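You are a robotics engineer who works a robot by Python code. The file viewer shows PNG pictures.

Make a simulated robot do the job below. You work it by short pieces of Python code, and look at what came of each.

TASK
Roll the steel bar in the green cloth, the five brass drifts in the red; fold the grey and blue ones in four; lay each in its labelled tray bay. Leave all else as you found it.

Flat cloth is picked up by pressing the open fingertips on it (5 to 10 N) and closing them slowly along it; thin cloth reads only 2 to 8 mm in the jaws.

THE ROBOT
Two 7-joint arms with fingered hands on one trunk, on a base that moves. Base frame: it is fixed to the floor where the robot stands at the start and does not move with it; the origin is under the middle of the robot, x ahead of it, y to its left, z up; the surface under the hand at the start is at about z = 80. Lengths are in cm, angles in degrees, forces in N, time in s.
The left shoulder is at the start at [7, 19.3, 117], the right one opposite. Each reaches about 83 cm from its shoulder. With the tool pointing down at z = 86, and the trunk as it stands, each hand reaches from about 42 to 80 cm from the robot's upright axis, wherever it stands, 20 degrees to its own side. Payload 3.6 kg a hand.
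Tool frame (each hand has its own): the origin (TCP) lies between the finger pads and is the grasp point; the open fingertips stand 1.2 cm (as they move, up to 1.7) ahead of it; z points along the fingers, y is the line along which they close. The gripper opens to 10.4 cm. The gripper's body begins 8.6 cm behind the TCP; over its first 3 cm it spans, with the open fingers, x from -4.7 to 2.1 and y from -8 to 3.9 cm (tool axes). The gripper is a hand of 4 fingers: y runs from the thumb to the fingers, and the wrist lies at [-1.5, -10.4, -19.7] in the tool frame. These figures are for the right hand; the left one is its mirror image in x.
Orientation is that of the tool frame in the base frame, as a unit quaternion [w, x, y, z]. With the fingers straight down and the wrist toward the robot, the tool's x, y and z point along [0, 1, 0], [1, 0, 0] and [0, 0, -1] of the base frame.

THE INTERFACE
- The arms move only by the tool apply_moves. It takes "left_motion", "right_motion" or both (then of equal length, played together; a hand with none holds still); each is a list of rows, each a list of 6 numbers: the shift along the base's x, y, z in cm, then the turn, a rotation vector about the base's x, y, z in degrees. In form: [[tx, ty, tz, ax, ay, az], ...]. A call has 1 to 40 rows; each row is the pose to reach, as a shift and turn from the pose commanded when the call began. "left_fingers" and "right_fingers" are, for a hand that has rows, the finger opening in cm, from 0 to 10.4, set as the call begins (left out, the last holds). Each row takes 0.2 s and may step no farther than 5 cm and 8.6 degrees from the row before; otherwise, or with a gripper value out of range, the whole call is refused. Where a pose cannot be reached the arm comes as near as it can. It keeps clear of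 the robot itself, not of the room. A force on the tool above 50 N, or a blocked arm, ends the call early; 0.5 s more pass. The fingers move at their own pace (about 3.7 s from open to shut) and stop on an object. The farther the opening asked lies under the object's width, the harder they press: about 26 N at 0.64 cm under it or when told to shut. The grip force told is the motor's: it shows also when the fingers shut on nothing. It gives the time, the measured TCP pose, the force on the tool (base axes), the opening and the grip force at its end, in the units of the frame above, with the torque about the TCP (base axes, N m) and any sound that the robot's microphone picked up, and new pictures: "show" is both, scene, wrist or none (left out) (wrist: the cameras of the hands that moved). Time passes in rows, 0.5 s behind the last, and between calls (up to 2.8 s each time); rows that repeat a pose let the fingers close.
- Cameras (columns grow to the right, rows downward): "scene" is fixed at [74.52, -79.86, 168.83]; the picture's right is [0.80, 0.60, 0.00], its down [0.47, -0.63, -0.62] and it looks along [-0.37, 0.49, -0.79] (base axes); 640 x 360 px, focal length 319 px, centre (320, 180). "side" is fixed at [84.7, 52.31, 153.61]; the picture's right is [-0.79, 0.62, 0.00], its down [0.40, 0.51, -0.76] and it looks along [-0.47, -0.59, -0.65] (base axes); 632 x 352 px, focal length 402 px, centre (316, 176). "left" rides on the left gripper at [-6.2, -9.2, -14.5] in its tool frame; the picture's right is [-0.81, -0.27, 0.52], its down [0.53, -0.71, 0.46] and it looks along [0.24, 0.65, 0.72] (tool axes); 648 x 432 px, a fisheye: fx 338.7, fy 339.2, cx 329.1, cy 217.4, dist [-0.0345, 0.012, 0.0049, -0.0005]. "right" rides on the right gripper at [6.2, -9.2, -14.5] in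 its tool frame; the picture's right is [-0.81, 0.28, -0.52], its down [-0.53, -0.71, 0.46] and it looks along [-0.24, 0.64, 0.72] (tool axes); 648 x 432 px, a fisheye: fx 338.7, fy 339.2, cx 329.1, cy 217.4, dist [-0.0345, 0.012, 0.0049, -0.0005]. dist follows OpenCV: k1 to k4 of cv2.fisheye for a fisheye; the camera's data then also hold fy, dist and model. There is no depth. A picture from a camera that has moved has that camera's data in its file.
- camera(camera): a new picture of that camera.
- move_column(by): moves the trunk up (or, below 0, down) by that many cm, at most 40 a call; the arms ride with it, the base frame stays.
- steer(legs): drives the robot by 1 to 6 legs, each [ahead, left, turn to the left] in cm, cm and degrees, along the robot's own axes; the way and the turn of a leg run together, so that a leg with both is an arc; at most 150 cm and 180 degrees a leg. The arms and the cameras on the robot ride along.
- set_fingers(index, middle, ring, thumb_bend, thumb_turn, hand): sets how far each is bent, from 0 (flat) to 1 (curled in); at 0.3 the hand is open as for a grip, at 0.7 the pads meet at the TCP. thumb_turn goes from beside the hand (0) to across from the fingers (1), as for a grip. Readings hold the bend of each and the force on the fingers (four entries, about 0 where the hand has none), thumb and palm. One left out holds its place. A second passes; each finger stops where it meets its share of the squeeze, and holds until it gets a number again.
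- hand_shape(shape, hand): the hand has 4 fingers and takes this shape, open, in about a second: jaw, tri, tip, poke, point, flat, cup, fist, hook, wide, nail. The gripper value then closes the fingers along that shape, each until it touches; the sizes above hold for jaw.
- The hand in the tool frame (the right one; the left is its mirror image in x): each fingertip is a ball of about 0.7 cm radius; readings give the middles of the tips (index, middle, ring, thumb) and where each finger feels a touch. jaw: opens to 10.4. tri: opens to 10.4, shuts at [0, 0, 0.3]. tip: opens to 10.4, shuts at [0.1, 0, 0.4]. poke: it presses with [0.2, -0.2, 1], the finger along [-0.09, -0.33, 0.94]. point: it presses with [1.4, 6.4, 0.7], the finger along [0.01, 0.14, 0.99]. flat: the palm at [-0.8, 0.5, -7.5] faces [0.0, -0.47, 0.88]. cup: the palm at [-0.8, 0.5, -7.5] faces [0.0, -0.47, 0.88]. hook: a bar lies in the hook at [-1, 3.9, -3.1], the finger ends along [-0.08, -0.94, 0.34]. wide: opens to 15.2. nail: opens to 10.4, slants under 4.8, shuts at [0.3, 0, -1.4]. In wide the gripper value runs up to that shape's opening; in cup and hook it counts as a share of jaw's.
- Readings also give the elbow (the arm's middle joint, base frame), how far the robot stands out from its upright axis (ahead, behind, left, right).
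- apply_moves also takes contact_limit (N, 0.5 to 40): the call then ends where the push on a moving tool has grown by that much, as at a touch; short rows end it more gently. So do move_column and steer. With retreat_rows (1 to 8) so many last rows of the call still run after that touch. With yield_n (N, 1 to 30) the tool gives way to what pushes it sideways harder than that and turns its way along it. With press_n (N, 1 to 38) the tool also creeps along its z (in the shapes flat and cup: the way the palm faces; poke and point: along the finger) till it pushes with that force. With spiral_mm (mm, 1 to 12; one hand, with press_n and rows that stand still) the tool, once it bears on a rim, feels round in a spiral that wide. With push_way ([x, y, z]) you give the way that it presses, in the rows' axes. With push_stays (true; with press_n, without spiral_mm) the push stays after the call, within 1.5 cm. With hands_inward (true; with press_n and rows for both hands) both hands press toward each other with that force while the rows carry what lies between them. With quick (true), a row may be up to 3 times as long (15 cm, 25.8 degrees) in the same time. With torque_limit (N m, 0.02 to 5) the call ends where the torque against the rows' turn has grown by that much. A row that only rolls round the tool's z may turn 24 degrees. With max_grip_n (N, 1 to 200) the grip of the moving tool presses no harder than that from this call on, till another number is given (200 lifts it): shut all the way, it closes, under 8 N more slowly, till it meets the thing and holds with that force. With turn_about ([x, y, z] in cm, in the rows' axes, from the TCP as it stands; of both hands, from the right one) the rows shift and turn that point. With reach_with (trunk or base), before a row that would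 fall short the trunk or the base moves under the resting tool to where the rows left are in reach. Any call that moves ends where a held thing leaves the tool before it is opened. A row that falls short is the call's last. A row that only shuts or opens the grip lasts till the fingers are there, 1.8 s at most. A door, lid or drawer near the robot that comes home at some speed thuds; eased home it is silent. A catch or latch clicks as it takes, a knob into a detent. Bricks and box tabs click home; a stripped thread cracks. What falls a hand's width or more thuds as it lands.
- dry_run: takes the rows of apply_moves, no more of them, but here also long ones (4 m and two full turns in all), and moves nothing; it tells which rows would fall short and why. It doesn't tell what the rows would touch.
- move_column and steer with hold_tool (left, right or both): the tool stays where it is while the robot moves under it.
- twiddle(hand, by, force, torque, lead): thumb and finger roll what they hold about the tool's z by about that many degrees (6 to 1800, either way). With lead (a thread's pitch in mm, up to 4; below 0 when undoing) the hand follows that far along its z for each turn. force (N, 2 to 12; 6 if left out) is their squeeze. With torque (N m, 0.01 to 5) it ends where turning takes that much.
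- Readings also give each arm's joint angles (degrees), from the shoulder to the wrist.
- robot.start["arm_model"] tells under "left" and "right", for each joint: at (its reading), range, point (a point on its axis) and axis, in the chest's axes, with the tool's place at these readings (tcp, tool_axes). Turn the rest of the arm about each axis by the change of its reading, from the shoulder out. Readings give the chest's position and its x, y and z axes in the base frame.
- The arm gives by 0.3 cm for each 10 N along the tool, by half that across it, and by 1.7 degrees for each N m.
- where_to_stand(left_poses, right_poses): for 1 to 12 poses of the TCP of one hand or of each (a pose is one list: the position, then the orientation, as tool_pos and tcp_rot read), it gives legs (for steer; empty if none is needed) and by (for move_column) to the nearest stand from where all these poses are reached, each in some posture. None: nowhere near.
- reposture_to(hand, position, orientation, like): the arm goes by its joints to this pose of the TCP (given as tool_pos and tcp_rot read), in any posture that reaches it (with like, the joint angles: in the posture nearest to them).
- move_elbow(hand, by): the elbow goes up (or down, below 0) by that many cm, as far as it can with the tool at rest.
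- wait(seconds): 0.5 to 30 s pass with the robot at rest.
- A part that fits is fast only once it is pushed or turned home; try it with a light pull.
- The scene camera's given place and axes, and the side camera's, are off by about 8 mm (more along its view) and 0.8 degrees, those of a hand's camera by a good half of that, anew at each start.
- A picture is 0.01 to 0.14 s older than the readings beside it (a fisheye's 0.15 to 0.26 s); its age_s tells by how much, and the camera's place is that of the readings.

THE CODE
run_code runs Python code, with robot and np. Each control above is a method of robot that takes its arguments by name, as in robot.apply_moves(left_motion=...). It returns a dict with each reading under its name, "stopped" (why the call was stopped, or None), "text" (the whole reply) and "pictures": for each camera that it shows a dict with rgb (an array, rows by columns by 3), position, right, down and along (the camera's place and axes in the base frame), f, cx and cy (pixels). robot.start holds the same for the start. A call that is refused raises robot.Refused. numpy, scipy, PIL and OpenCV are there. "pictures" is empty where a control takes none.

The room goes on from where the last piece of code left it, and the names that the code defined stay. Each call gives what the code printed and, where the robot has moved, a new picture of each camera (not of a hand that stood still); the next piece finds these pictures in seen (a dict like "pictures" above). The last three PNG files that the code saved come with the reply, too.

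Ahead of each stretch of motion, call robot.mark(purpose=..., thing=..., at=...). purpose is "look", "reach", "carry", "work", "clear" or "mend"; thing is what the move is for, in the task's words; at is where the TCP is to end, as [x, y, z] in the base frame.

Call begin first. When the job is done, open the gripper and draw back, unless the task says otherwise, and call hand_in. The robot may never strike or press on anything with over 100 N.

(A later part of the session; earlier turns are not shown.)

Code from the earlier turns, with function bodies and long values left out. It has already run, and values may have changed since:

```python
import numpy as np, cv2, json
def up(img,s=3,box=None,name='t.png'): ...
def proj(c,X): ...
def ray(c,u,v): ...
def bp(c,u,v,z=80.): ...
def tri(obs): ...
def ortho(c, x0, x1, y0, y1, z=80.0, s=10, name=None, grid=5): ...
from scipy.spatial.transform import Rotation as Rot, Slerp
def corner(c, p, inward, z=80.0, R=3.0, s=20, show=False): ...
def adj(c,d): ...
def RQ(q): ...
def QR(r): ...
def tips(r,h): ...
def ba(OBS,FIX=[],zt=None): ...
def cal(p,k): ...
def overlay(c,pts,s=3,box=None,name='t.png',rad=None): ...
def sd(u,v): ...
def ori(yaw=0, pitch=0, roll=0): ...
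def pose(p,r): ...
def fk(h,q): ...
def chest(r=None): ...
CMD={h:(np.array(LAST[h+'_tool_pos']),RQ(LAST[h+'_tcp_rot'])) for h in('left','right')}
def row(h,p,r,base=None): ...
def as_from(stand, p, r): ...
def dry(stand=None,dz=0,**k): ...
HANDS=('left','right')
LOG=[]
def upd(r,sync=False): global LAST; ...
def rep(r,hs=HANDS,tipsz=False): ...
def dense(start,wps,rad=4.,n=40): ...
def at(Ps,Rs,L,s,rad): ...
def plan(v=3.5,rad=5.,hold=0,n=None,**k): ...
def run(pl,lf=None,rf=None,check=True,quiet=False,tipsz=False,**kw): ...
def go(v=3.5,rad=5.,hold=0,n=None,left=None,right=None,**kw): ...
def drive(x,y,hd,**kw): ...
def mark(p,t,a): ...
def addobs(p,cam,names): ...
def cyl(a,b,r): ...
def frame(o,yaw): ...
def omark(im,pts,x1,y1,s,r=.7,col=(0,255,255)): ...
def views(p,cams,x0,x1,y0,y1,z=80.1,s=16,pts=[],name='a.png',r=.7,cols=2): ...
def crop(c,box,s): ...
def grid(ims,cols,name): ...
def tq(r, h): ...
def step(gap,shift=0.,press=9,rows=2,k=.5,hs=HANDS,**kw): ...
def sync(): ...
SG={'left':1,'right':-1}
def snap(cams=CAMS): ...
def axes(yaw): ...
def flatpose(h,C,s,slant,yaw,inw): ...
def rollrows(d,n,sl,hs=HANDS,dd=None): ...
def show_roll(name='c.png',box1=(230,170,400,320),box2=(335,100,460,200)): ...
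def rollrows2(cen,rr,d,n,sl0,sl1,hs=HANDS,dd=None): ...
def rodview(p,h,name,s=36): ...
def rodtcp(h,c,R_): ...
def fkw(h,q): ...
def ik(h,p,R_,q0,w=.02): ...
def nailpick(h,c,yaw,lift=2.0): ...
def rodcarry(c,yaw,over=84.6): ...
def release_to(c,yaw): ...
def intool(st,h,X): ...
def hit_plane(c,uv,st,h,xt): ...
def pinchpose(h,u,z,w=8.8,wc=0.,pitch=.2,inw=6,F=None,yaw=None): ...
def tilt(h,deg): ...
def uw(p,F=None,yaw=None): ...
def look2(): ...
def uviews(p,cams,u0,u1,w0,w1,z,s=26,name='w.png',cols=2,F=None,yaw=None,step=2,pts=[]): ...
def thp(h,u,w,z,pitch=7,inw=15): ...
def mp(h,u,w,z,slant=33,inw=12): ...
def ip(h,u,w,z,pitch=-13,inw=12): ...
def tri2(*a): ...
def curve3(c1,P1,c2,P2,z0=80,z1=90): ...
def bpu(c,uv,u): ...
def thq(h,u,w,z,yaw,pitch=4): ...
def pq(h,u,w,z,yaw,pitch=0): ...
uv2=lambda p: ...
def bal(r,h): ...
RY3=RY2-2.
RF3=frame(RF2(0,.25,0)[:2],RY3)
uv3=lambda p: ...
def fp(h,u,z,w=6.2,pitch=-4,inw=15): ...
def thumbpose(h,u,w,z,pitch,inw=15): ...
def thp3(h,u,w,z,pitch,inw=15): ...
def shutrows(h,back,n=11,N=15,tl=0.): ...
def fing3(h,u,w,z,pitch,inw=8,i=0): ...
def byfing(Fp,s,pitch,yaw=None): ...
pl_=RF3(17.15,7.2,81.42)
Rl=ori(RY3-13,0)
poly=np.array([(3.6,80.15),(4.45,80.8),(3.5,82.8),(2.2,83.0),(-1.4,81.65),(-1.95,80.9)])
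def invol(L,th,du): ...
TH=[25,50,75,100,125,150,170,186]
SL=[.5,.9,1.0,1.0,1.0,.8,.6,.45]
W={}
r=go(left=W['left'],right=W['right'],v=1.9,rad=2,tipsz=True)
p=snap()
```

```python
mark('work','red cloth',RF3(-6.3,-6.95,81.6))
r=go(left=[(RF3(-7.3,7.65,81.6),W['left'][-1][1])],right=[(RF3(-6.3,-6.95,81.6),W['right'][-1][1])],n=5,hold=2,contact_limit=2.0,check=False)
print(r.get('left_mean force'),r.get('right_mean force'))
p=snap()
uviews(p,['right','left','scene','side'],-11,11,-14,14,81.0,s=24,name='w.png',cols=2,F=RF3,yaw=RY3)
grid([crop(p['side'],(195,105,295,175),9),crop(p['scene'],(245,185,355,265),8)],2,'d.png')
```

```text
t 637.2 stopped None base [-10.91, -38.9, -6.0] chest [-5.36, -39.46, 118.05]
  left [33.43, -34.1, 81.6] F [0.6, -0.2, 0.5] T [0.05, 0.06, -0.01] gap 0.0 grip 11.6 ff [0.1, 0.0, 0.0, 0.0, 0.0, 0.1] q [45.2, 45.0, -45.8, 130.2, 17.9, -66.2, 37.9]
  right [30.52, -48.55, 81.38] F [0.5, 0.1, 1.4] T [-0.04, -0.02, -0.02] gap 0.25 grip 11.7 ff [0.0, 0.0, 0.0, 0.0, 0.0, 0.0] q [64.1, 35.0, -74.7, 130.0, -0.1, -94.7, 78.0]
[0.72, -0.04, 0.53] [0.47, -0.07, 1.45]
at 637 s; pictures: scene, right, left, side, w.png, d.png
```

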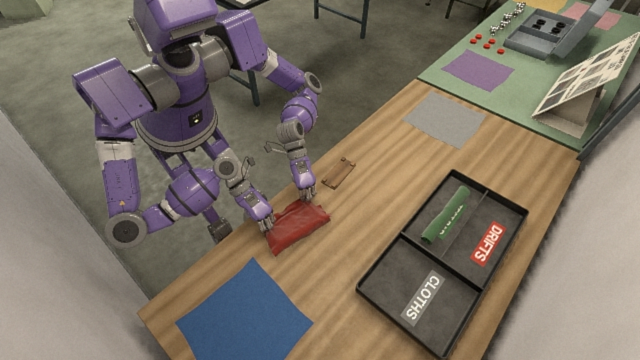

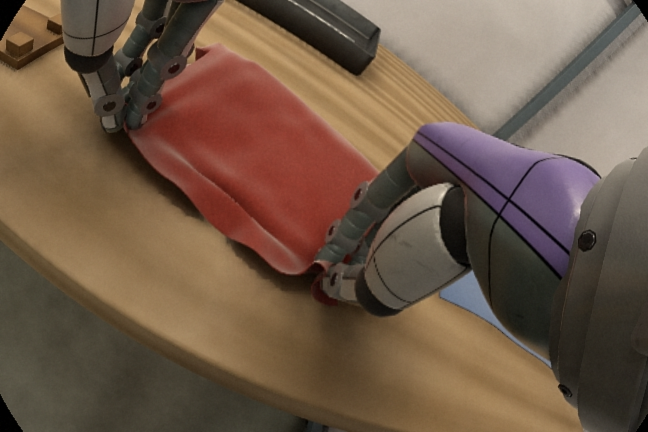

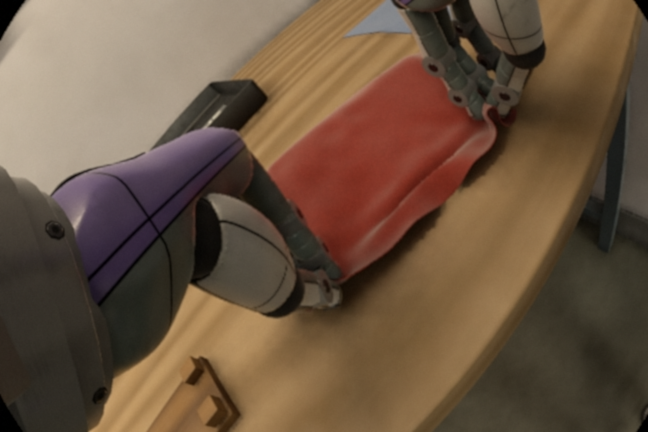

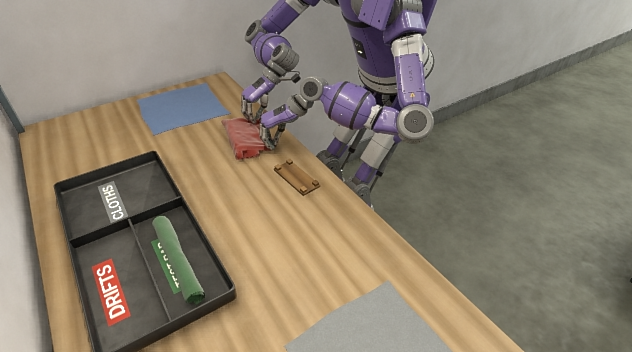

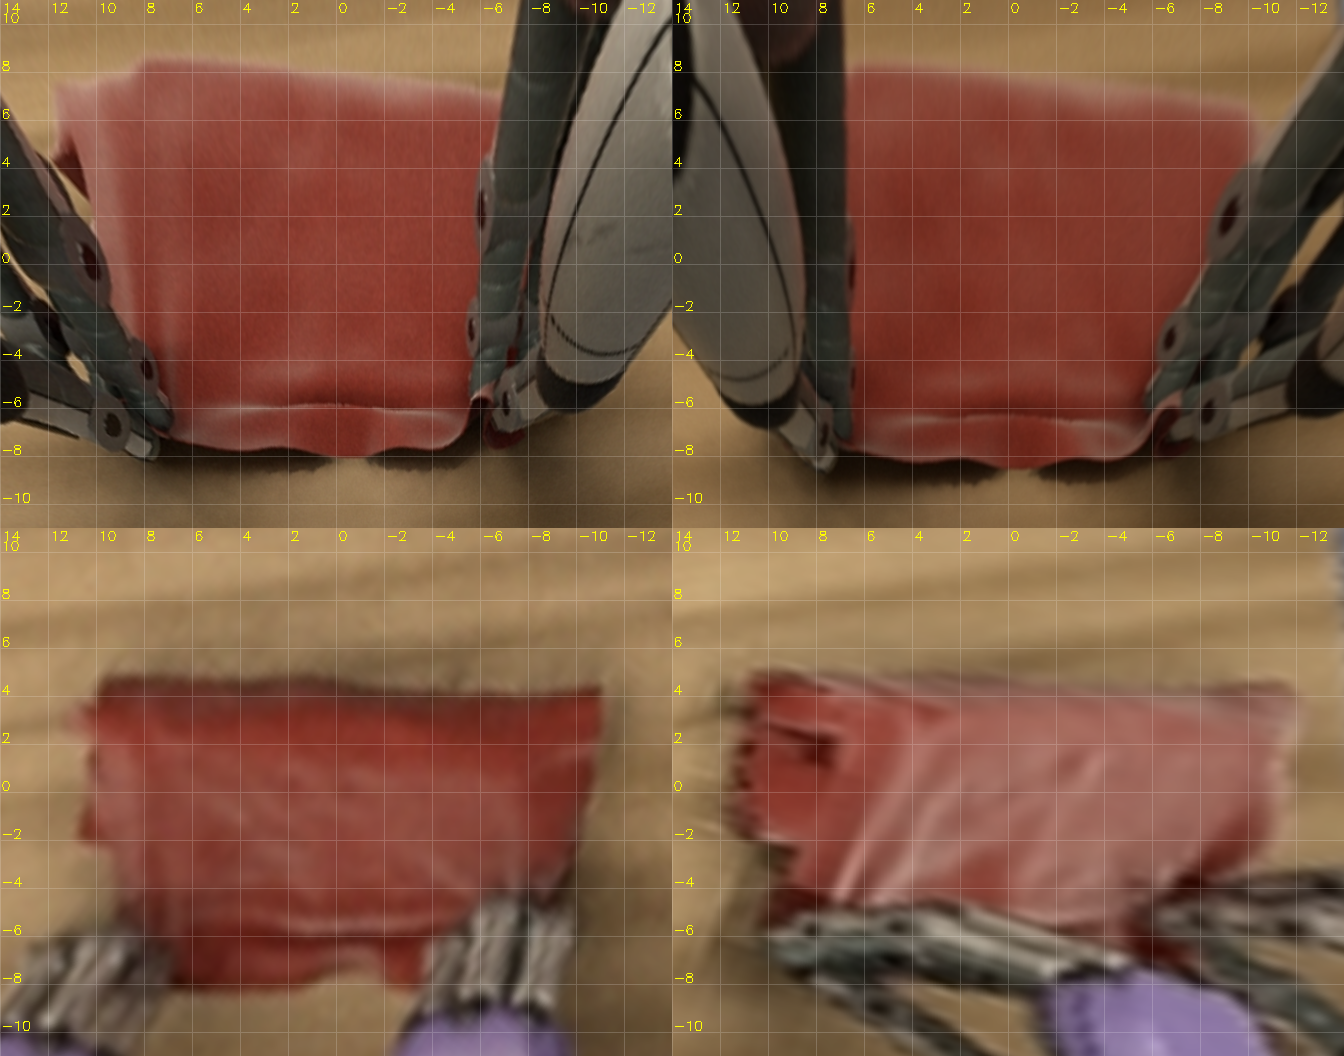

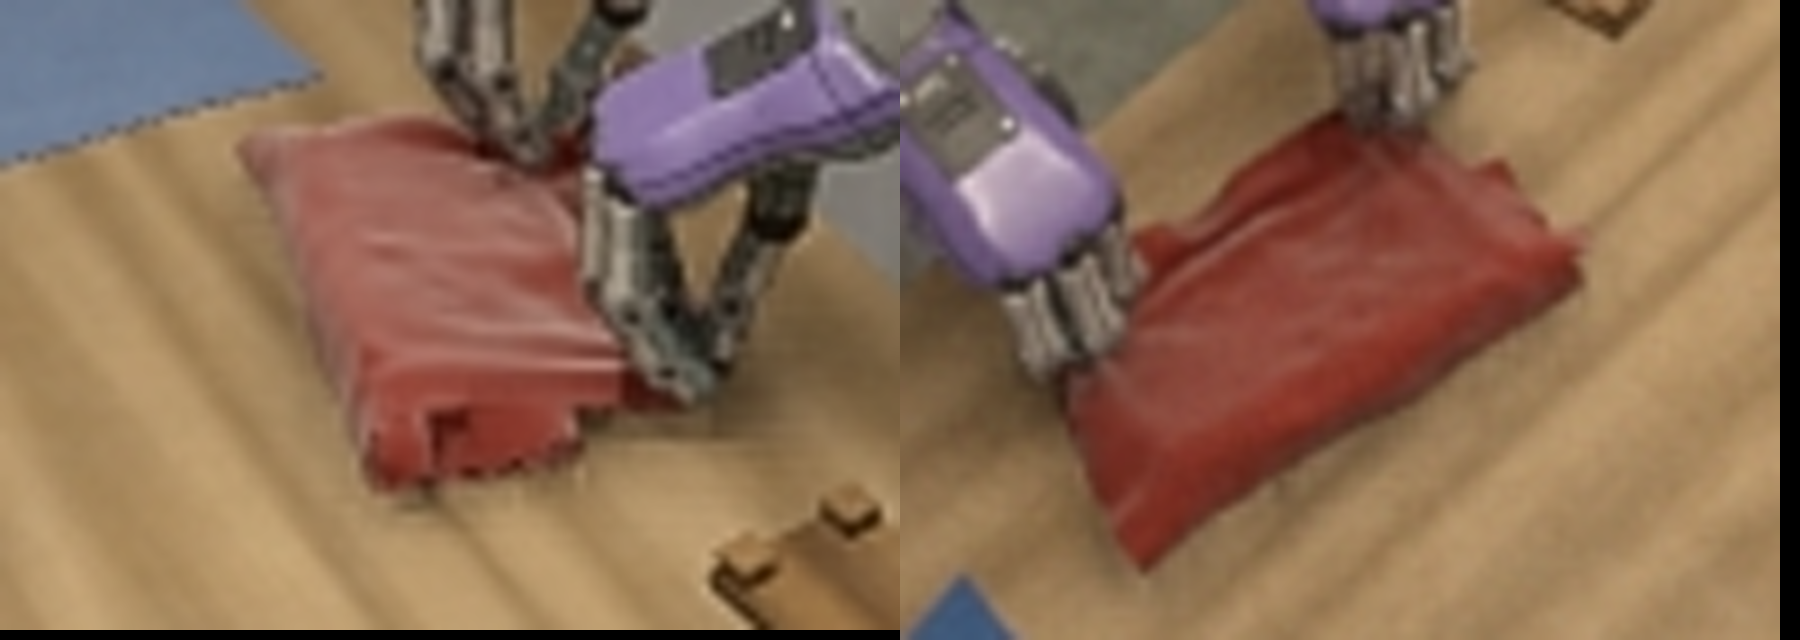

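```python
def grp(h,c,yaw,a=5.7,psi=12,rho=5,pitch=1.5,tilt_=0.):
    # pose of hand h on the roll whose middle is c; tilt_ pitches the whole rig about the roll's axis
    A=Rot.from_euler('z',yaw,degrees=True)*Rot.from_euler('y',-tilt_,degrees=True)
    R0=Rot.from_euler('z',-psi*SG[h],degrees=True)*Rot.from_euler('x',-rho*SG[h],degrees=True)*ori(0,pitch)
    return np.array(c,float)+A.apply([0,a*SG[h],0]),A*R0
c0=RF3(1.25,-0.15,81.3)
for h in HANDS:
    pp,R=grp(h,c0,RY3-2.5);s=1 if h=='right' else -1
    print(h,np.round(uv3(pp),2),'cam',np.round(uv3(pp+R.apply([6.2*s,-9.2,-14.5])),1),'wrist',np.round(uv3(pp+R.apply([-1.5*s,-10.4,-19.7])),1))
    print([np.round(uv3(pp+R.apply(t)),2).tolist() for t in ([.57*s,3.6,.4],[-1.1*s,3.6,.42],[-2.7*s,3.6,.02],[0,-3.6,.31])])
for tl in (0,6,12):
    P={h:grp(h,[87.1,-12.5,81.9],-4.6,tilt_=tl) for h in HANDS}
    o=robot.where_to_stand(left_poses=[[*map(float,P['left'][0]),*map(float,QR(P['left'][1]))]],right_poses=[[*map(float,P['right'][0]),*map(float,QR(P['right'][1]))]])
    print(tl,o['text'][:400])
p=snap(['scene','side'])
views(p,['scene','side'],62,100,-56,10,z=83.6,s=14,name='a.png',cols=2)
views(p,['scene','side'],62,100,-56,10,z=80.55,s=14,name='b.png',cols=2)
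```

```text
left [ 1.5   5.54 81.3 ] cam [-9.   3.2 96. ] wrist [ -8.3  11.4 100.5]
[[4.84, 4.07, 81.05], [5.26, 5.67, 80.88], [5.66, 7.25, 81.14], [-1.99, 6.41, 80.9]]
right [ 1.   -5.84 81.3 ] cam [-9.3 -2.6 96. ] wrist [ -9.2 -10.8 100.5]
[[4.46, -4.66, 81.05], [4.74, -6.3, 80.88], [5.0, -7.91, 81.14], [-2.55, -6.4, 80.9]]
0 legs: [[37.5, 22.5, 0.0]]
by: 0.0
6 legs: [[37.5, 22.5, 0.0]]
by: 0.0
12 legs: [[30.0, 22.5, 0.0]]
by: -10.0
at 637 s; pictures: scene, side, a.png, b.png
```

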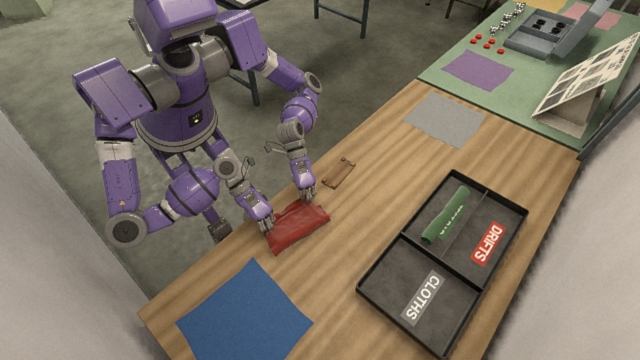

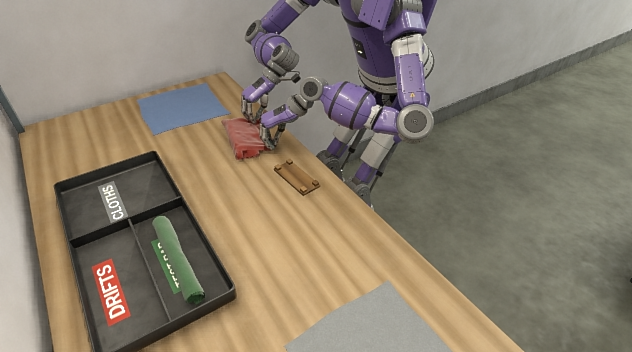

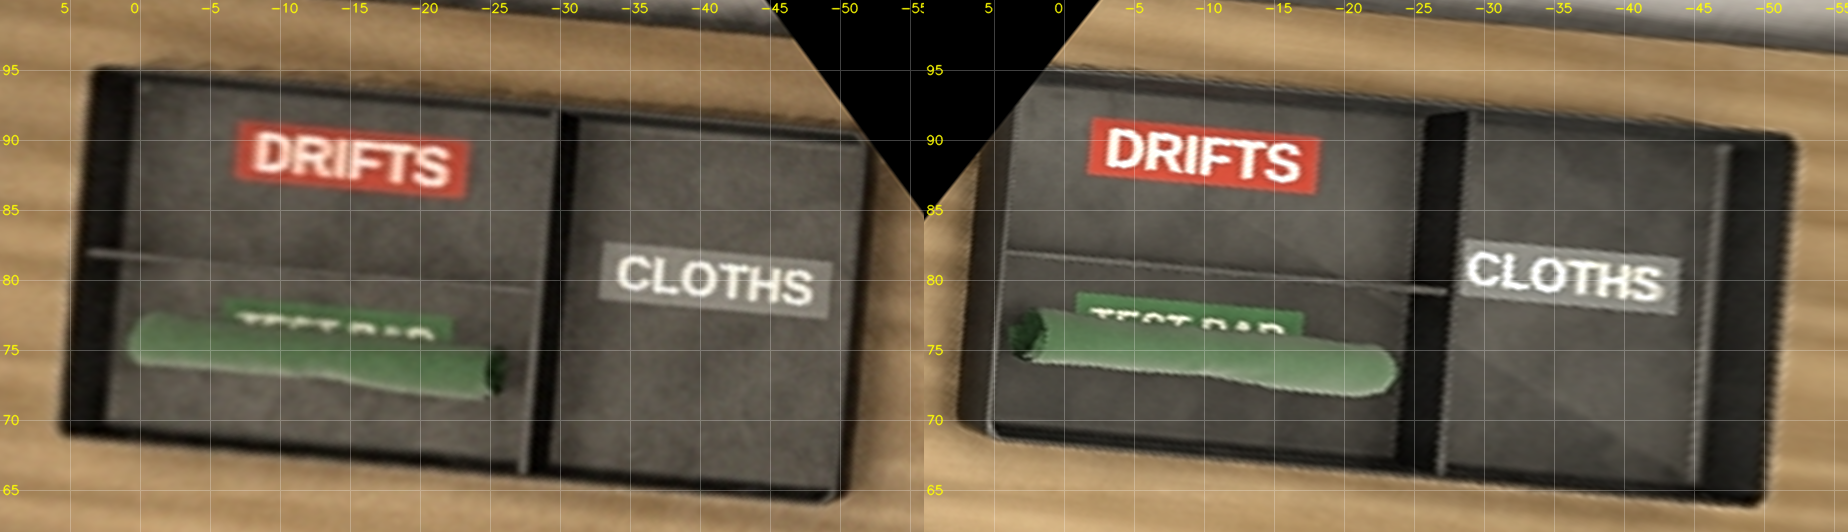

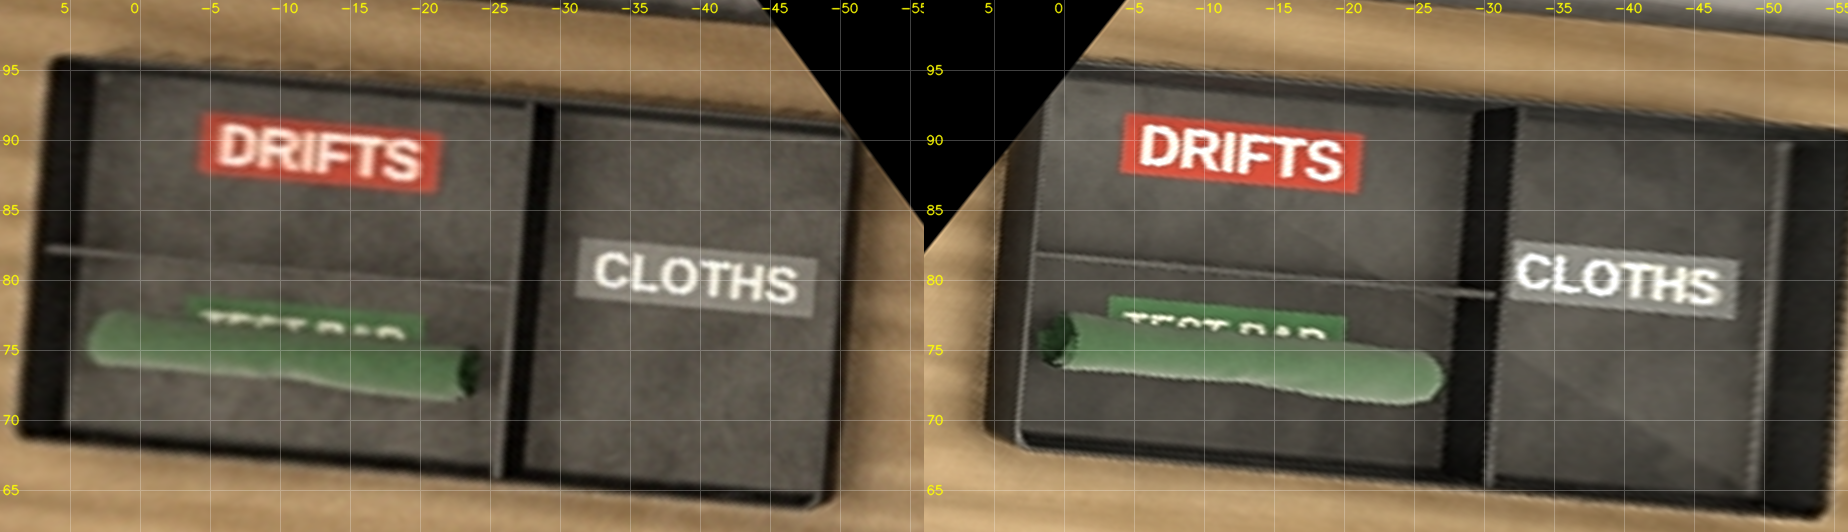

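```python
def short(o):
    return o['text'].split('\n')[0][:420]
for bx in (9,12):
  for tl in (0,8,15):
    st=(bx,-12.5+(87.1-bx)*np.tan(np.radians(4.6)),-4.6)
    a={}
    for h in HANDS:
        rows=[]
        for c,t in (([60,-10.3,92],0),([75,-11.5,90],tl),([87.1,-12.5,88],tl),([87.1,-12.5,81.9],tl)):
            pp,R=as_from(st,*grp(h,c,-4.6,tilt_=t));rows.append(row(h,pp,R))
        a[h+'_motion']=rows
    try: print(bx,tl,robot.dry_run(**a)['text'][:700].replace('\n',' | '))
    except robot.Refused as e: print('refused',e)
print([(L['time'],L['robot x, y, heading'],L['stands out'],L['chest position']) for L in LOG if L.get('robot x, y, heading',[0])[0]>3][:3])
```

```text
9 0 left hand would fall short: row 3, 4 (row 3: the arm is stretched; short by 2.1 cm and 0.0 degrees; the last pose is in reach with the trunk moved by -10.0 cm; with reach_with the robot looks for a place from which the rows are in reach) | right hand would fall short: row 3, 4 (row 3: the arm is stretched; short by 2.0 cm and 0.0 degrees; the last pose is in reach with the trunk moved by -10.0 cm; with reach_with the robot looks for a place from which the rows are in reach) | left fingertips at the last pose, as now bent (base frame): [[68.0, -41.9, 81.5], [68.2, -40.5, 81.4], [68.6, -38.8, 81.5], [67.2, -41.1, 81.5]] | right fingertips at the last pose, as now bent (base frame): [[67.1, -52.2, 81
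9 8 left hand would fall short: row 4 (row 4: the arm is stretched; short by 4.9 cm and 0.0 degrees; the last pose is in reach with the trunk moved by -5.0 cm; with reach_with the robot looks for a place from which the rows are in reach) | right hand would fall short: row 4 (row 4: the arm is stretched; short by 4.4 cm and 0.0 degrees; the last pose is in reach with the trunk moved by -5.0 cm; with reach_with the robot looks for a place from which the rows are in reach) | left fingertips at the last pose, as now bent (base frame): [[68.0, -41.9, 81.6], [68.3, -40.5, 81.5], [68.6, -38.8, 81.6], [67.2, -41.1, 81.4]] | right fingertips at the last pose, as now bent (base frame): [[67.1, -52.2, 81.4], [67
9 15 every row is in reach | left fingertips at the last pose, as now bent (base frame): [[68.0, -41.9, 81.6], [68.3, -40.5, 81.5], [68.6, -38.8, 81.7], [67.3, -41.1, 81.3]] | right fingertips at the last pose, as now bent (base frame): [[67.2, -52.2, 81.5], [67.0, -53.9, 81.5], [67.1, -55.6, 81.7], [66.2, -53.0, 81.5]]
12 0 left hand would fall short: row 4 (row 4: the arm is stretched; short by 1.6 cm and 0.0 degrees; the last pose is in reach with the trunk moved by -5.0 cm; with reach_with the robot looks for a place from which the rows are in reach) | right hand would fall short: row 4 (row 4: the arm is stretched; short by 1.0 cm and 0.0 degrees; the last pose is in reach with the trunk moved by -15.0 cm; with reach_with the robot looks for a place from which the rows are in reach) | left fingertips at the last pose, as now bent (base frame): [[65.0, -41.6, 81.5], [65.2, -40.2, 81.4], [65.6, -38.5, 81.5], [64.2, -40.8, 81.5]] | right fingertips at the last pose, as now bent (base frame): [[64.1, -51.8, 81.3], [6
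12 8 every row is in reach | left fingertips at the last pose, as now bent (base frame): [[65.0, -41.6, 81.6], [65.3, -40.2, 81.5], [65.6, -38.5, 81.6], [64.2, -40.8, 81.4]] | right fingertips at the last pose, as now bent (base frame): [[64.1, -51.8, 81.4], [64.0, -53.6, 81.5], [64.1, -55.3, 81.5], [63.2, -52.7, 81.5]]
12 15 every row is in reach | left fingertips at the last pose, as now bent (base frame): [[65.0, -41.6, 81.6], [65.3, -40.2, 81.5], [65.6, -38.5, 81.7], [64.3, -40.8, 81.3]] | right fingertips at the last pose, as now bent (base frame): [[64.2, -51.8, 81.5], [64.0, -53.6, 81.5], [64.1, -55.3, 81.7], [63.2, -52.7, 81.5]]
[(148.1, [7.26, 0.25, -4.6], [75.0, 26.0, 56.0, 29.0], [12.57, -0.17, 117.93]), (151.3, [7.28, 0.24, -4.6], [73.0, 26.0, 56.0, 30.0], [12.62, -0.2, 117.93]), (152.9, [7.27, 0.23, -4.6], [73.0, 26.0, 56.0, 30.0], [12.58, -0.19, 117.92])]
at 637 s; pictures: scene, side
```

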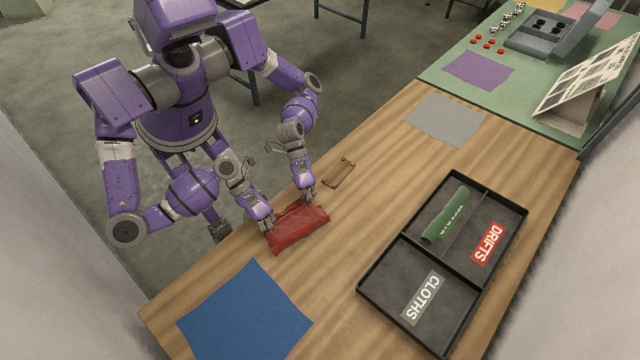

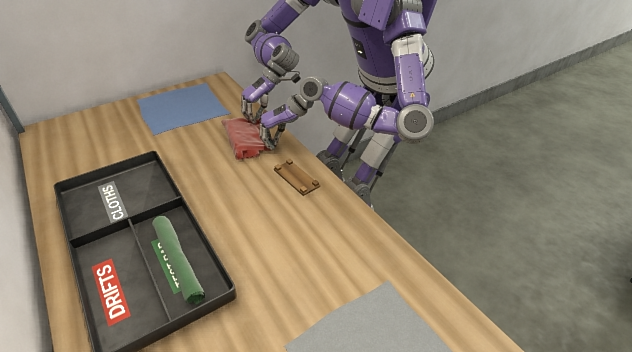

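```python
mark('clear','red cloth',RF3(-6,-6.9,85))
sync()
r=go(left=[(CMD['left'][0]+[0,0,.05],CMD['left'][1])],right=[(CMD['right'][0]+[0,0,.2],CMD['right'][1])],n=3,lf=2.0,rf=2.0,check=False,quiet=True)
r=go(left=[(CMD['left'][0]+[0,0,3.2],CMD['left'][1])],right=[(CMD['right'][0]+[0,0,3.2],CMD['right'][1])],n=3,check=False,quiet=True)
YG=RY3-2.5
G={h:grp(h,RF3(1.25,-0.15,85.3),YG) for h in HANDS}
mark('reach','red cloth roll with the five brass drifts',G['right'][0]-[0,0,4])
r=go(left=[(G['left'][0]+[-2,.8,.8],G['left'][1]),G['left']],right=[(G['right'][0]+[-2,0,.8],G['right'][1]),G['right']],v=1.6,rad=2,lf=7.8,rf=7.8,tipsz=True)
p=snap()
uviews(p,['right','left','scene','side'],-11,9,-14,14,81.0,s=25,name='w.png',cols=2,F=RF3,yaw=RY3)
grid([crop(p['side'],(195,105,295,175),9),crop(p['scene'],(245,165,355,265),7)],2,'d.png')
```

```text
t 642.3 stopped None base [-10.91, -38.9, -6.0] chest [-5.36, -39.46, 118.03]
  left [41.37, -38.46, 85.29] F [0.3, 0.1, 0.4] T [0.02, 0.06, -0.02] gap 7.96 grip 0.0 ff [0.0, 0.1, 0.0, 0.0, 0.0, 0.1] q [64.2, 32.7, -45.8, 111.8, 35.9, -74.2, 30.7]
    tips [[-0.58, 4.59, 0.41], [1.05, 4.63, 0.41], [2.82, 4.54, 0.14], [-0.01, -4.7, 0.33]] world [[45.03, -41.31, 85.07], [45.89, -39.93, 84.93], [46.71, -38.34, 85.05], [37.3, -36.13, 84.82]]
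  right [37.77, -49.3, 85.28] F [-0.4, 0.0, 0.1] T [-0.02, -0.05, -0.01] gap 7.7 grip 0.1 ff [0.0, 0.1, 0.0, 0.0, 0.0, 0.0] q [72.6, 34.2, -63.2, 119.7, 21.5, -87.3, 70.3]
    tips [[0.54, 4.53, 0.41], [-1.15, 4.61, 0.41], [-2.69, 4.66, 0.07], [-0.02, -4.67, 0.29]] world [[42.34, -49.23, 85.05], [42.24, -50.91, 84.9], [42.11, -52.47, 85.11], [33.14, -48.78, 84.85]]
at 642 s; pictures: scene, right, left, side, w.png, d.png
```

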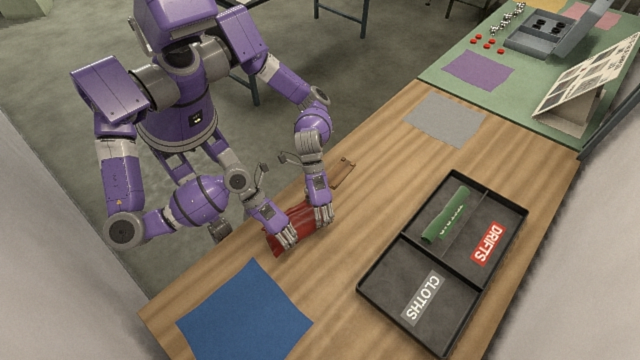

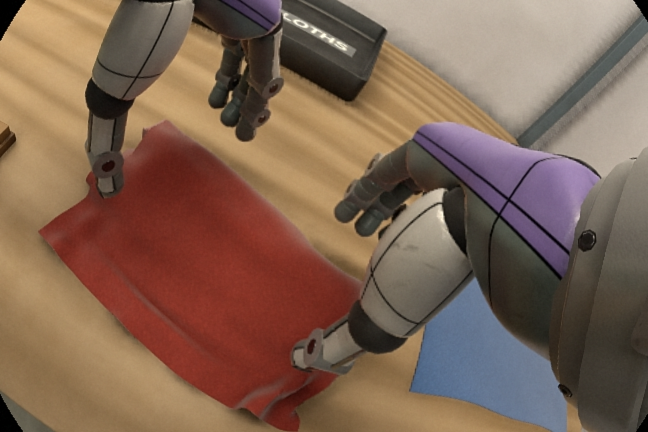

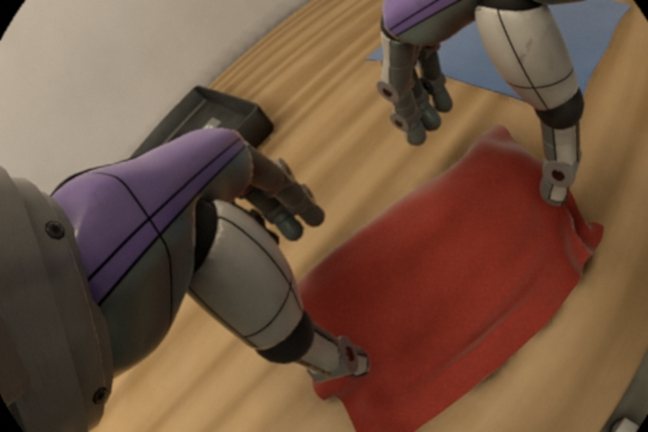

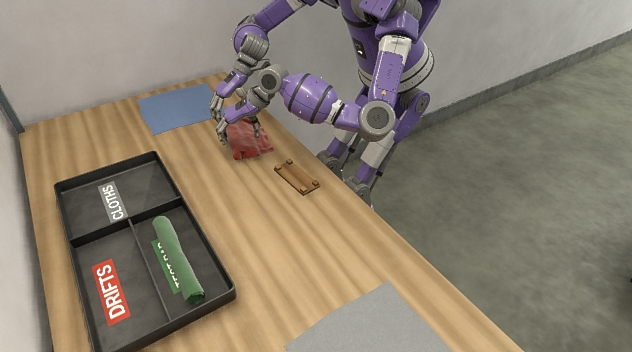

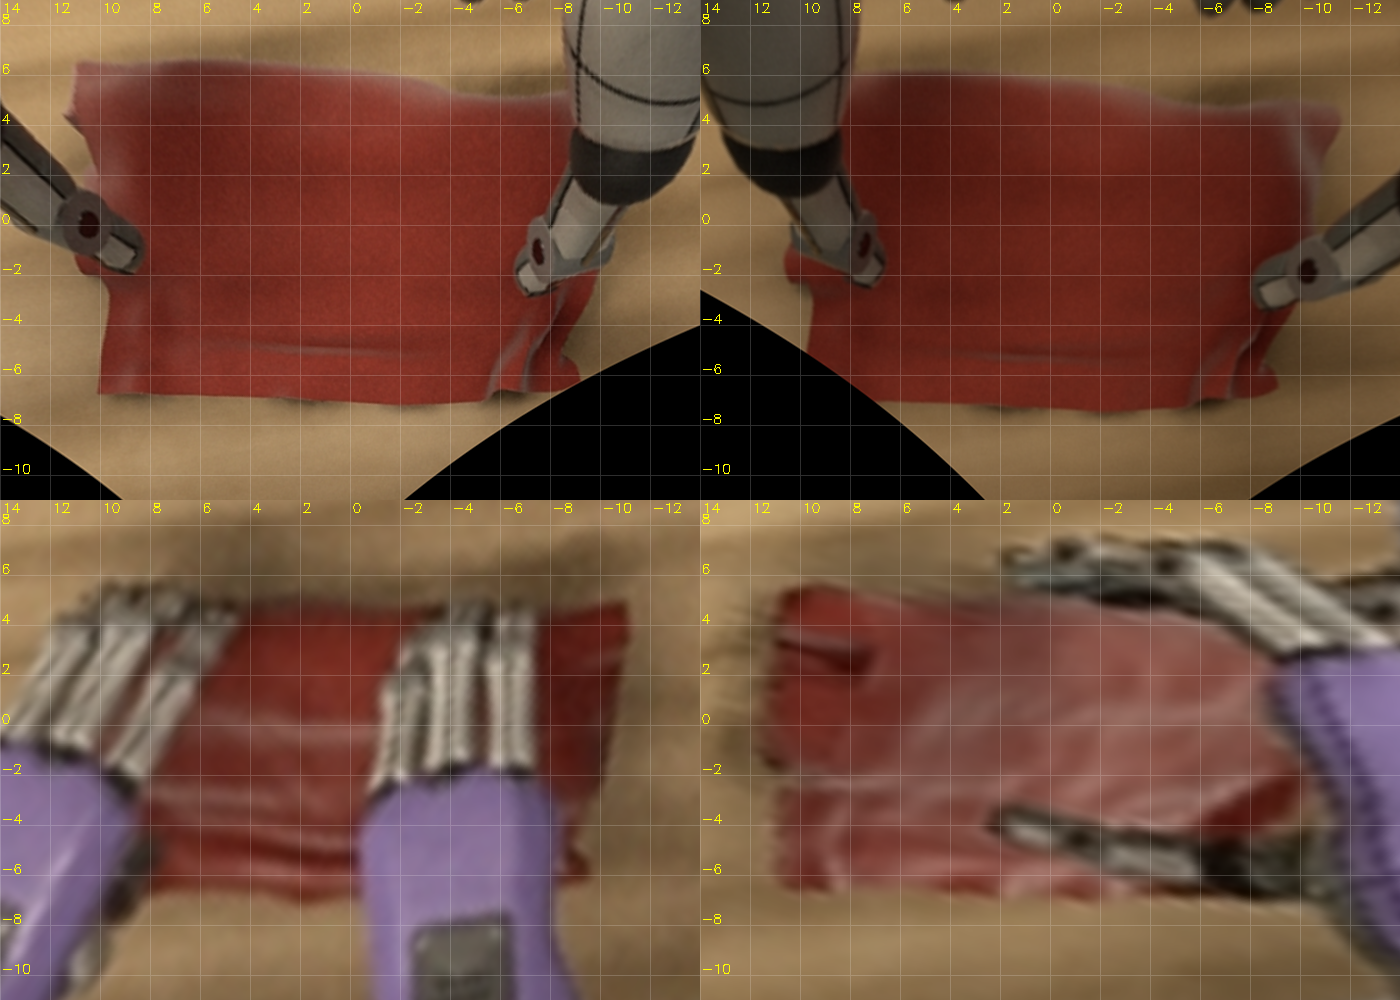

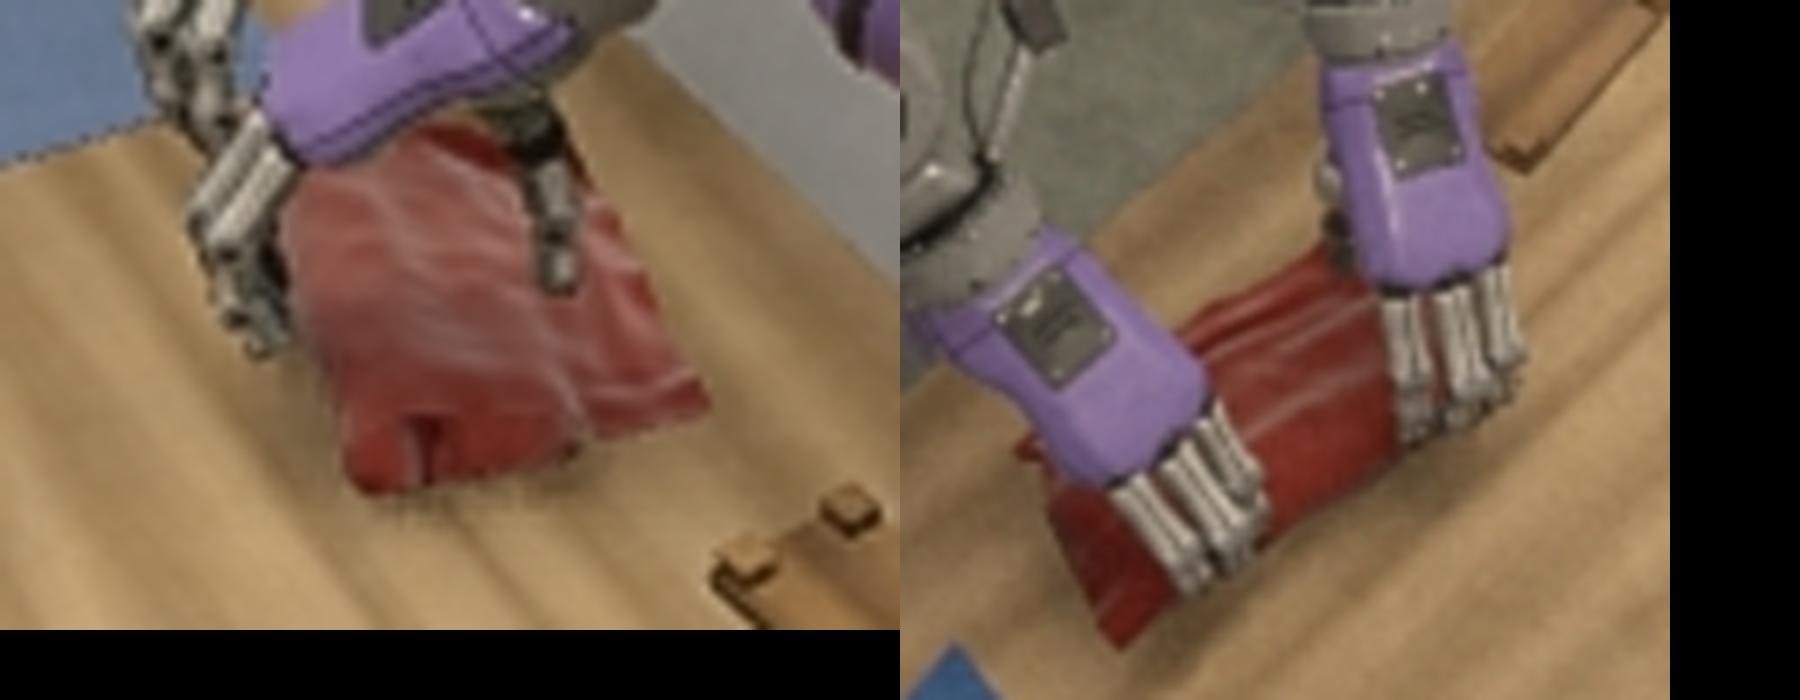

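```python
G={h:grp(h,RF3(1.2,-0.15,81.45),YG,a=5.52,pitch=1.2) for h in HANDS}
r=go(left=[G['left']],right=[G['right']],n=5,lf=8.3,rf=8.4,check=False,contact_limit=5)
if not r['stopped']:
    r=robot.apply_moves(left_motion=[[0]*6]*4,right_motion=[[0]*6]*4,press_n=7,push_way=[0,0,-1]);upd(r);rep(r,tipsz=True)
    for h in HANDS: print(h,bal(r,h),[np.round(uv3(t),2).tolist() for t in tips(r,h)])
p=snap()
grid([crop(p['left'],(220,60,648,432),2.1),crop(p['right'],(0,60,428,432),2.1)],2,'c.png')
```

```text
t 644.4 stopped None base [-10.91, -38.9, -6.0] chest [-5.36, -39.47, 118.04]
  left [41.27, -38.67, 81.42] F [0.2, 0.1, 0.6] T [0.03, 0.06, -0.01] gap 8.5 grip 0.1 ff [0.0, 0.0, 0.0, 0.1, 0.0, 0.0] q [60.7, 32.0, -47.2, 108.3, 32.6, -68.8, 29.7]
  right [37.8, -49.08, 81.47] F [-0.3, 0.1, 0.2] T [-0.03, -0.02, -0.01] gap 8.32 grip 0.2 ff [0.1, 0.0, 0.0, 0.1, 0.0, 0.1] q [69.1, 33.6, -64.9, 115.7, 17.8, -82.2, 70.2]
t 645.5 stopped None base [-10.91, -38.9, -6.0] chest [-5.45, -39.46, 118.05]
  left [41.26, -38.7, 81.16] F [0.3, 0.1, 7.4] T [0.15, 0.16, -0.02] gap 8.42 grip 0.0 ff [0.0, 2.3, 0.1, 0.0, 0.1, 0.0] q [60.8, 31.7, -47.3, 107.5, 32.8, -68.7, 29.4]
    tips [[-0.61, 4.77, 0.36], [1.12, 4.76, 0.27], [2.83, 4.93, 0.11], [0.04, -5.01, 0.28]] world [[45.06, -41.66, 80.96], [45.93, -40.16, 80.9], [46.94, -38.77, 80.91], [36.95, -36.16, 80.76]]
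  right [37.81, -49.05, 81.19] F [0.0, -0.9, 7.9] T [-0.05, 0.09, -0.01] gap 8.28 grip 0.0 ff [0.1, 2.9, 0.0, 0.0, 0.0, 0.0] q [68.8, 33.4, -65.0, 115.2, 17.4, -81.7, 70.1]
    tips [[0.64, 4.94, 0.39], [-1.08, 4.88, 0.42], [-2.75, 4.83, 0.04], [0.03, -5.04, 0.23]] world [[42.8, -48.9, 80.98], [42.57, -50.59, 80.79], [42.33, -52.27, 81.02], [32.81, -48.48, 80.84]]
left (np.float64(5.4), np.float64(2.0)) [[5.96, 3.46, 80.96], [6.4, 5.14, 80.9], [7.0, 6.76, 80.91], [-3.33, 6.59, 80.76]]
right (np.float64(5.2), np.float64(2.7)) [[5.72, -4.11, 80.98], [5.94, -5.81, 80.79], [6.17, -7.49, 81.02], [-4.02, -6.38, 80.84]]
at 646 s; pictures: scene, right, left, side, c.png
```

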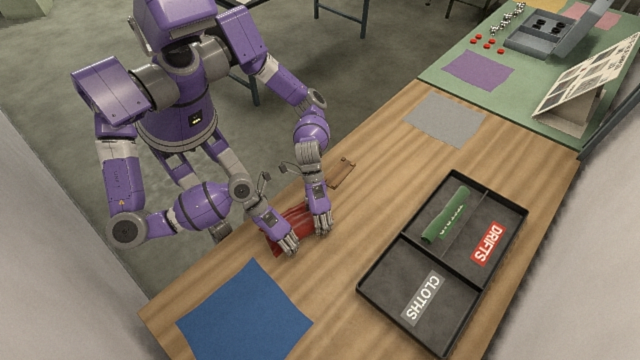

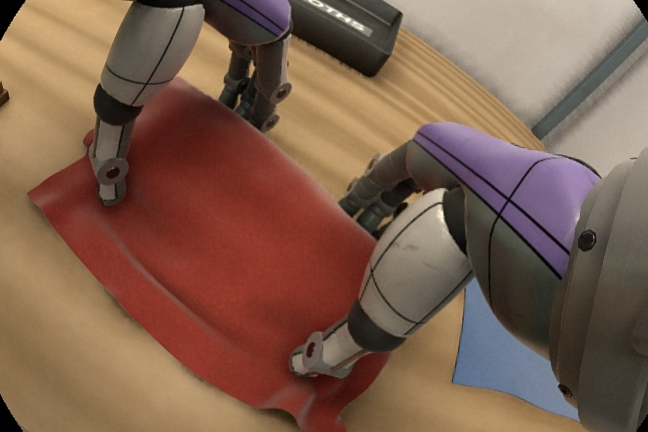

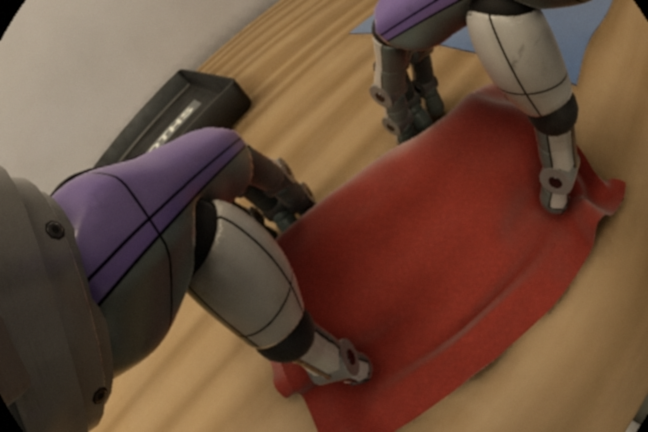

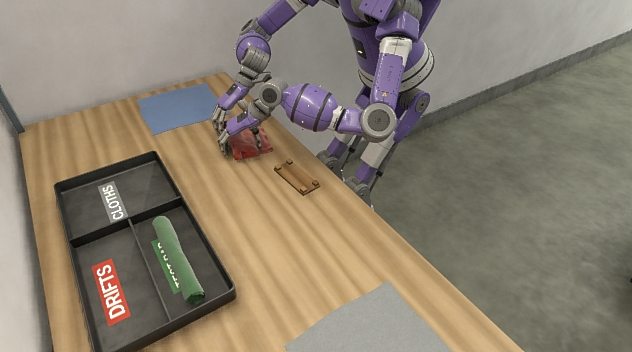

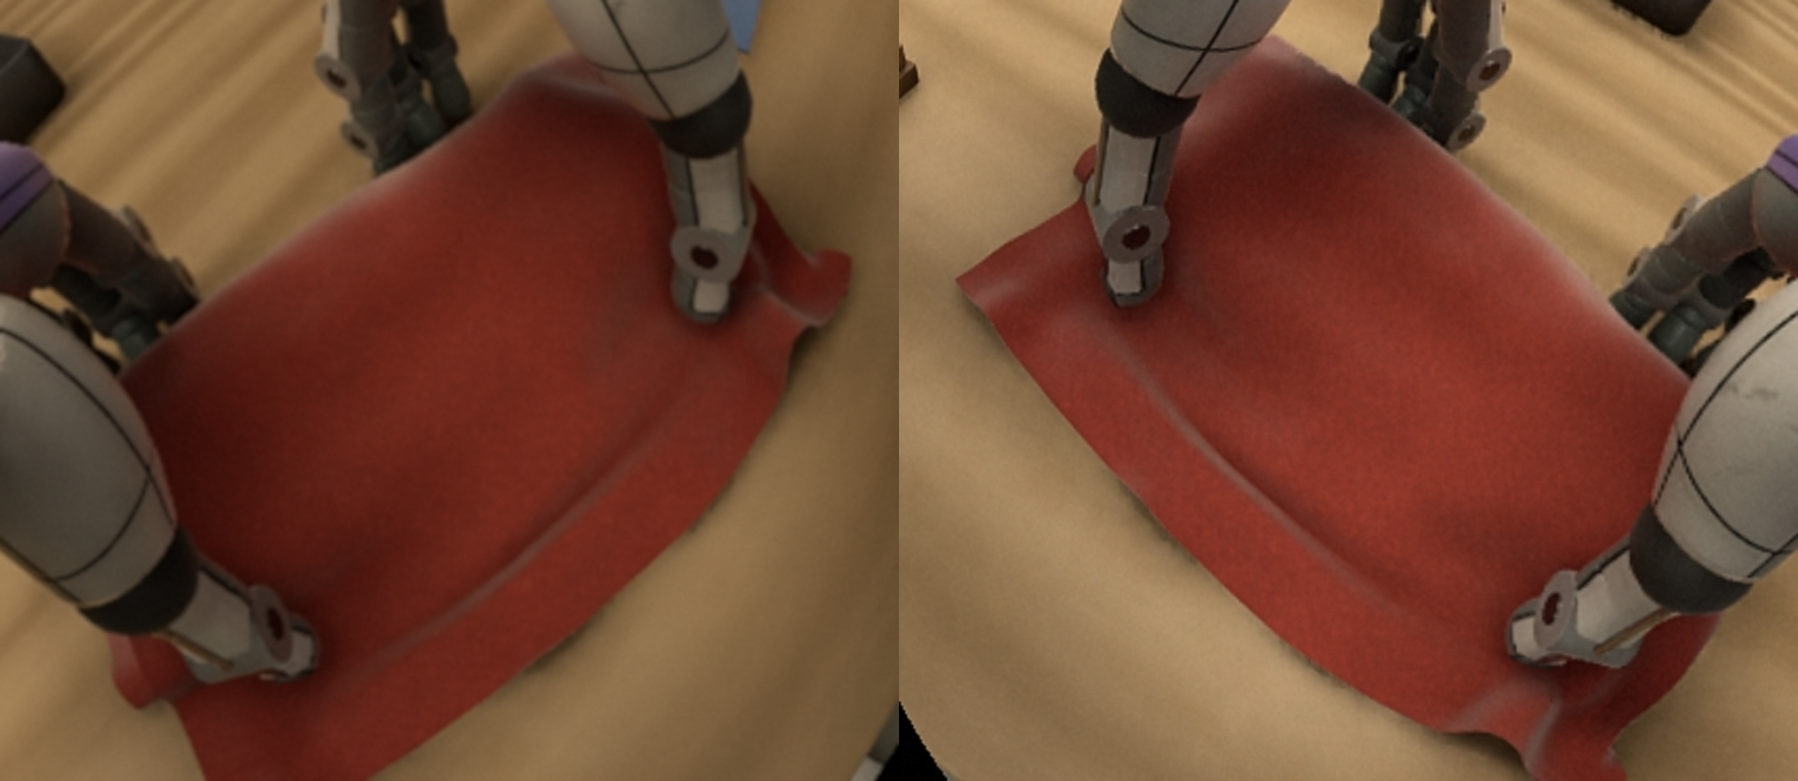

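```python
r=robot.apply_moves(left_motion=[[0,0,0,*tilt('left',0.25)]]*14,right_motion=[[0,0,0,*tilt('right',0.2)]]*14,left_fingers=4.0,right_fingers=4.0,max_grip_n=27,press_n=8,push_way=[0,0,-1]);upd(r);rep(r,tipsz=True)
for h in HANDS: print(h,bal(r,h),[np.round(uv3(t),2).tolist() for t in tips(r,h)],r.get(h+'_touch'))
p=snap()
grid([crop(p['left'],(220,60,648,432),2.1),crop(p['right'],(0,60,428,432),2.1)],2,'c.png')
grid([crop(p['side'],(195,105,295,175),9),crop(p['scene'],(245,165,355,265),7)],2,'d.png')
```

```text
t 648.5 stopped None base [-10.91, -38.9, -6.0] chest [-5.46, -39.45, 118.04]
  left [41.23, -38.61, 81.22] F [0.0, 1.4, 6.9] T [0.07, 0.05, 0.03] gap 5.11 grip 26.2 ff [0.5, 0.2, 0.1, 0.1, 1.5, 0.1] q [60.6, 31.9, -47.2, 107.9, 32.6, -68.6, 29.5]
    tips [[-0.5, 3.51, 0.41], [1.13, 3.3, 0.42], [2.77, 2.88, -0.11], [-0.1, -3.8, 0.36]] world [[44.0, -40.84, 80.95], [44.64, -39.34, 80.79], [45.11, -37.67, 81.16], [37.89, -36.82, 80.77]]
  right [37.82, -49.05, 81.25] F [-1.0, -1.3, 10.5] T [-0.05, 0.31, -0.06] gap 5.15 grip 26.3 ff [1.5, 0.7, 0.0, 0.1, 1.3, 0.1] q [68.9, 33.4, -64.9, 115.1, 17.6, -81.9, 70.1]
    tips [[0.44, 3.62, 0.38], [-1.22, 3.27, 0.42], [-2.74, 2.97, 0.1], [0.11, -3.67, 0.33]] world [[41.48, -48.97, 80.99], [40.96, -50.57, 80.79], [40.49, -52.07, 80.97], [34.19, -48.52, 80.86]]
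left (np.float64(3.8), np.float64(3.1)) [[4.72, 3.97, 80.95], [4.94, 5.59, 80.79], [4.95, 7.33, 81.16], [-2.24, 6.22, 80.77]] [[-0.69, 2.88, 0.44], None, None, [0.1, -3.34, 0.28]]
right (np.float64(9.9), np.float64(0.6)) [[4.46, -4.53, 80.99], [4.39, -6.22, 80.79], [4.34, -7.79, 80.97], [-2.68, -6.05, 80.86]] [[0.59, 3.04, 0.52], [-1.49, 3.06, 0.96], None, [-0.26, -3.62, 0.69]]
at 651 s; pictures: scene, right, left, side, c.png, d.png
```

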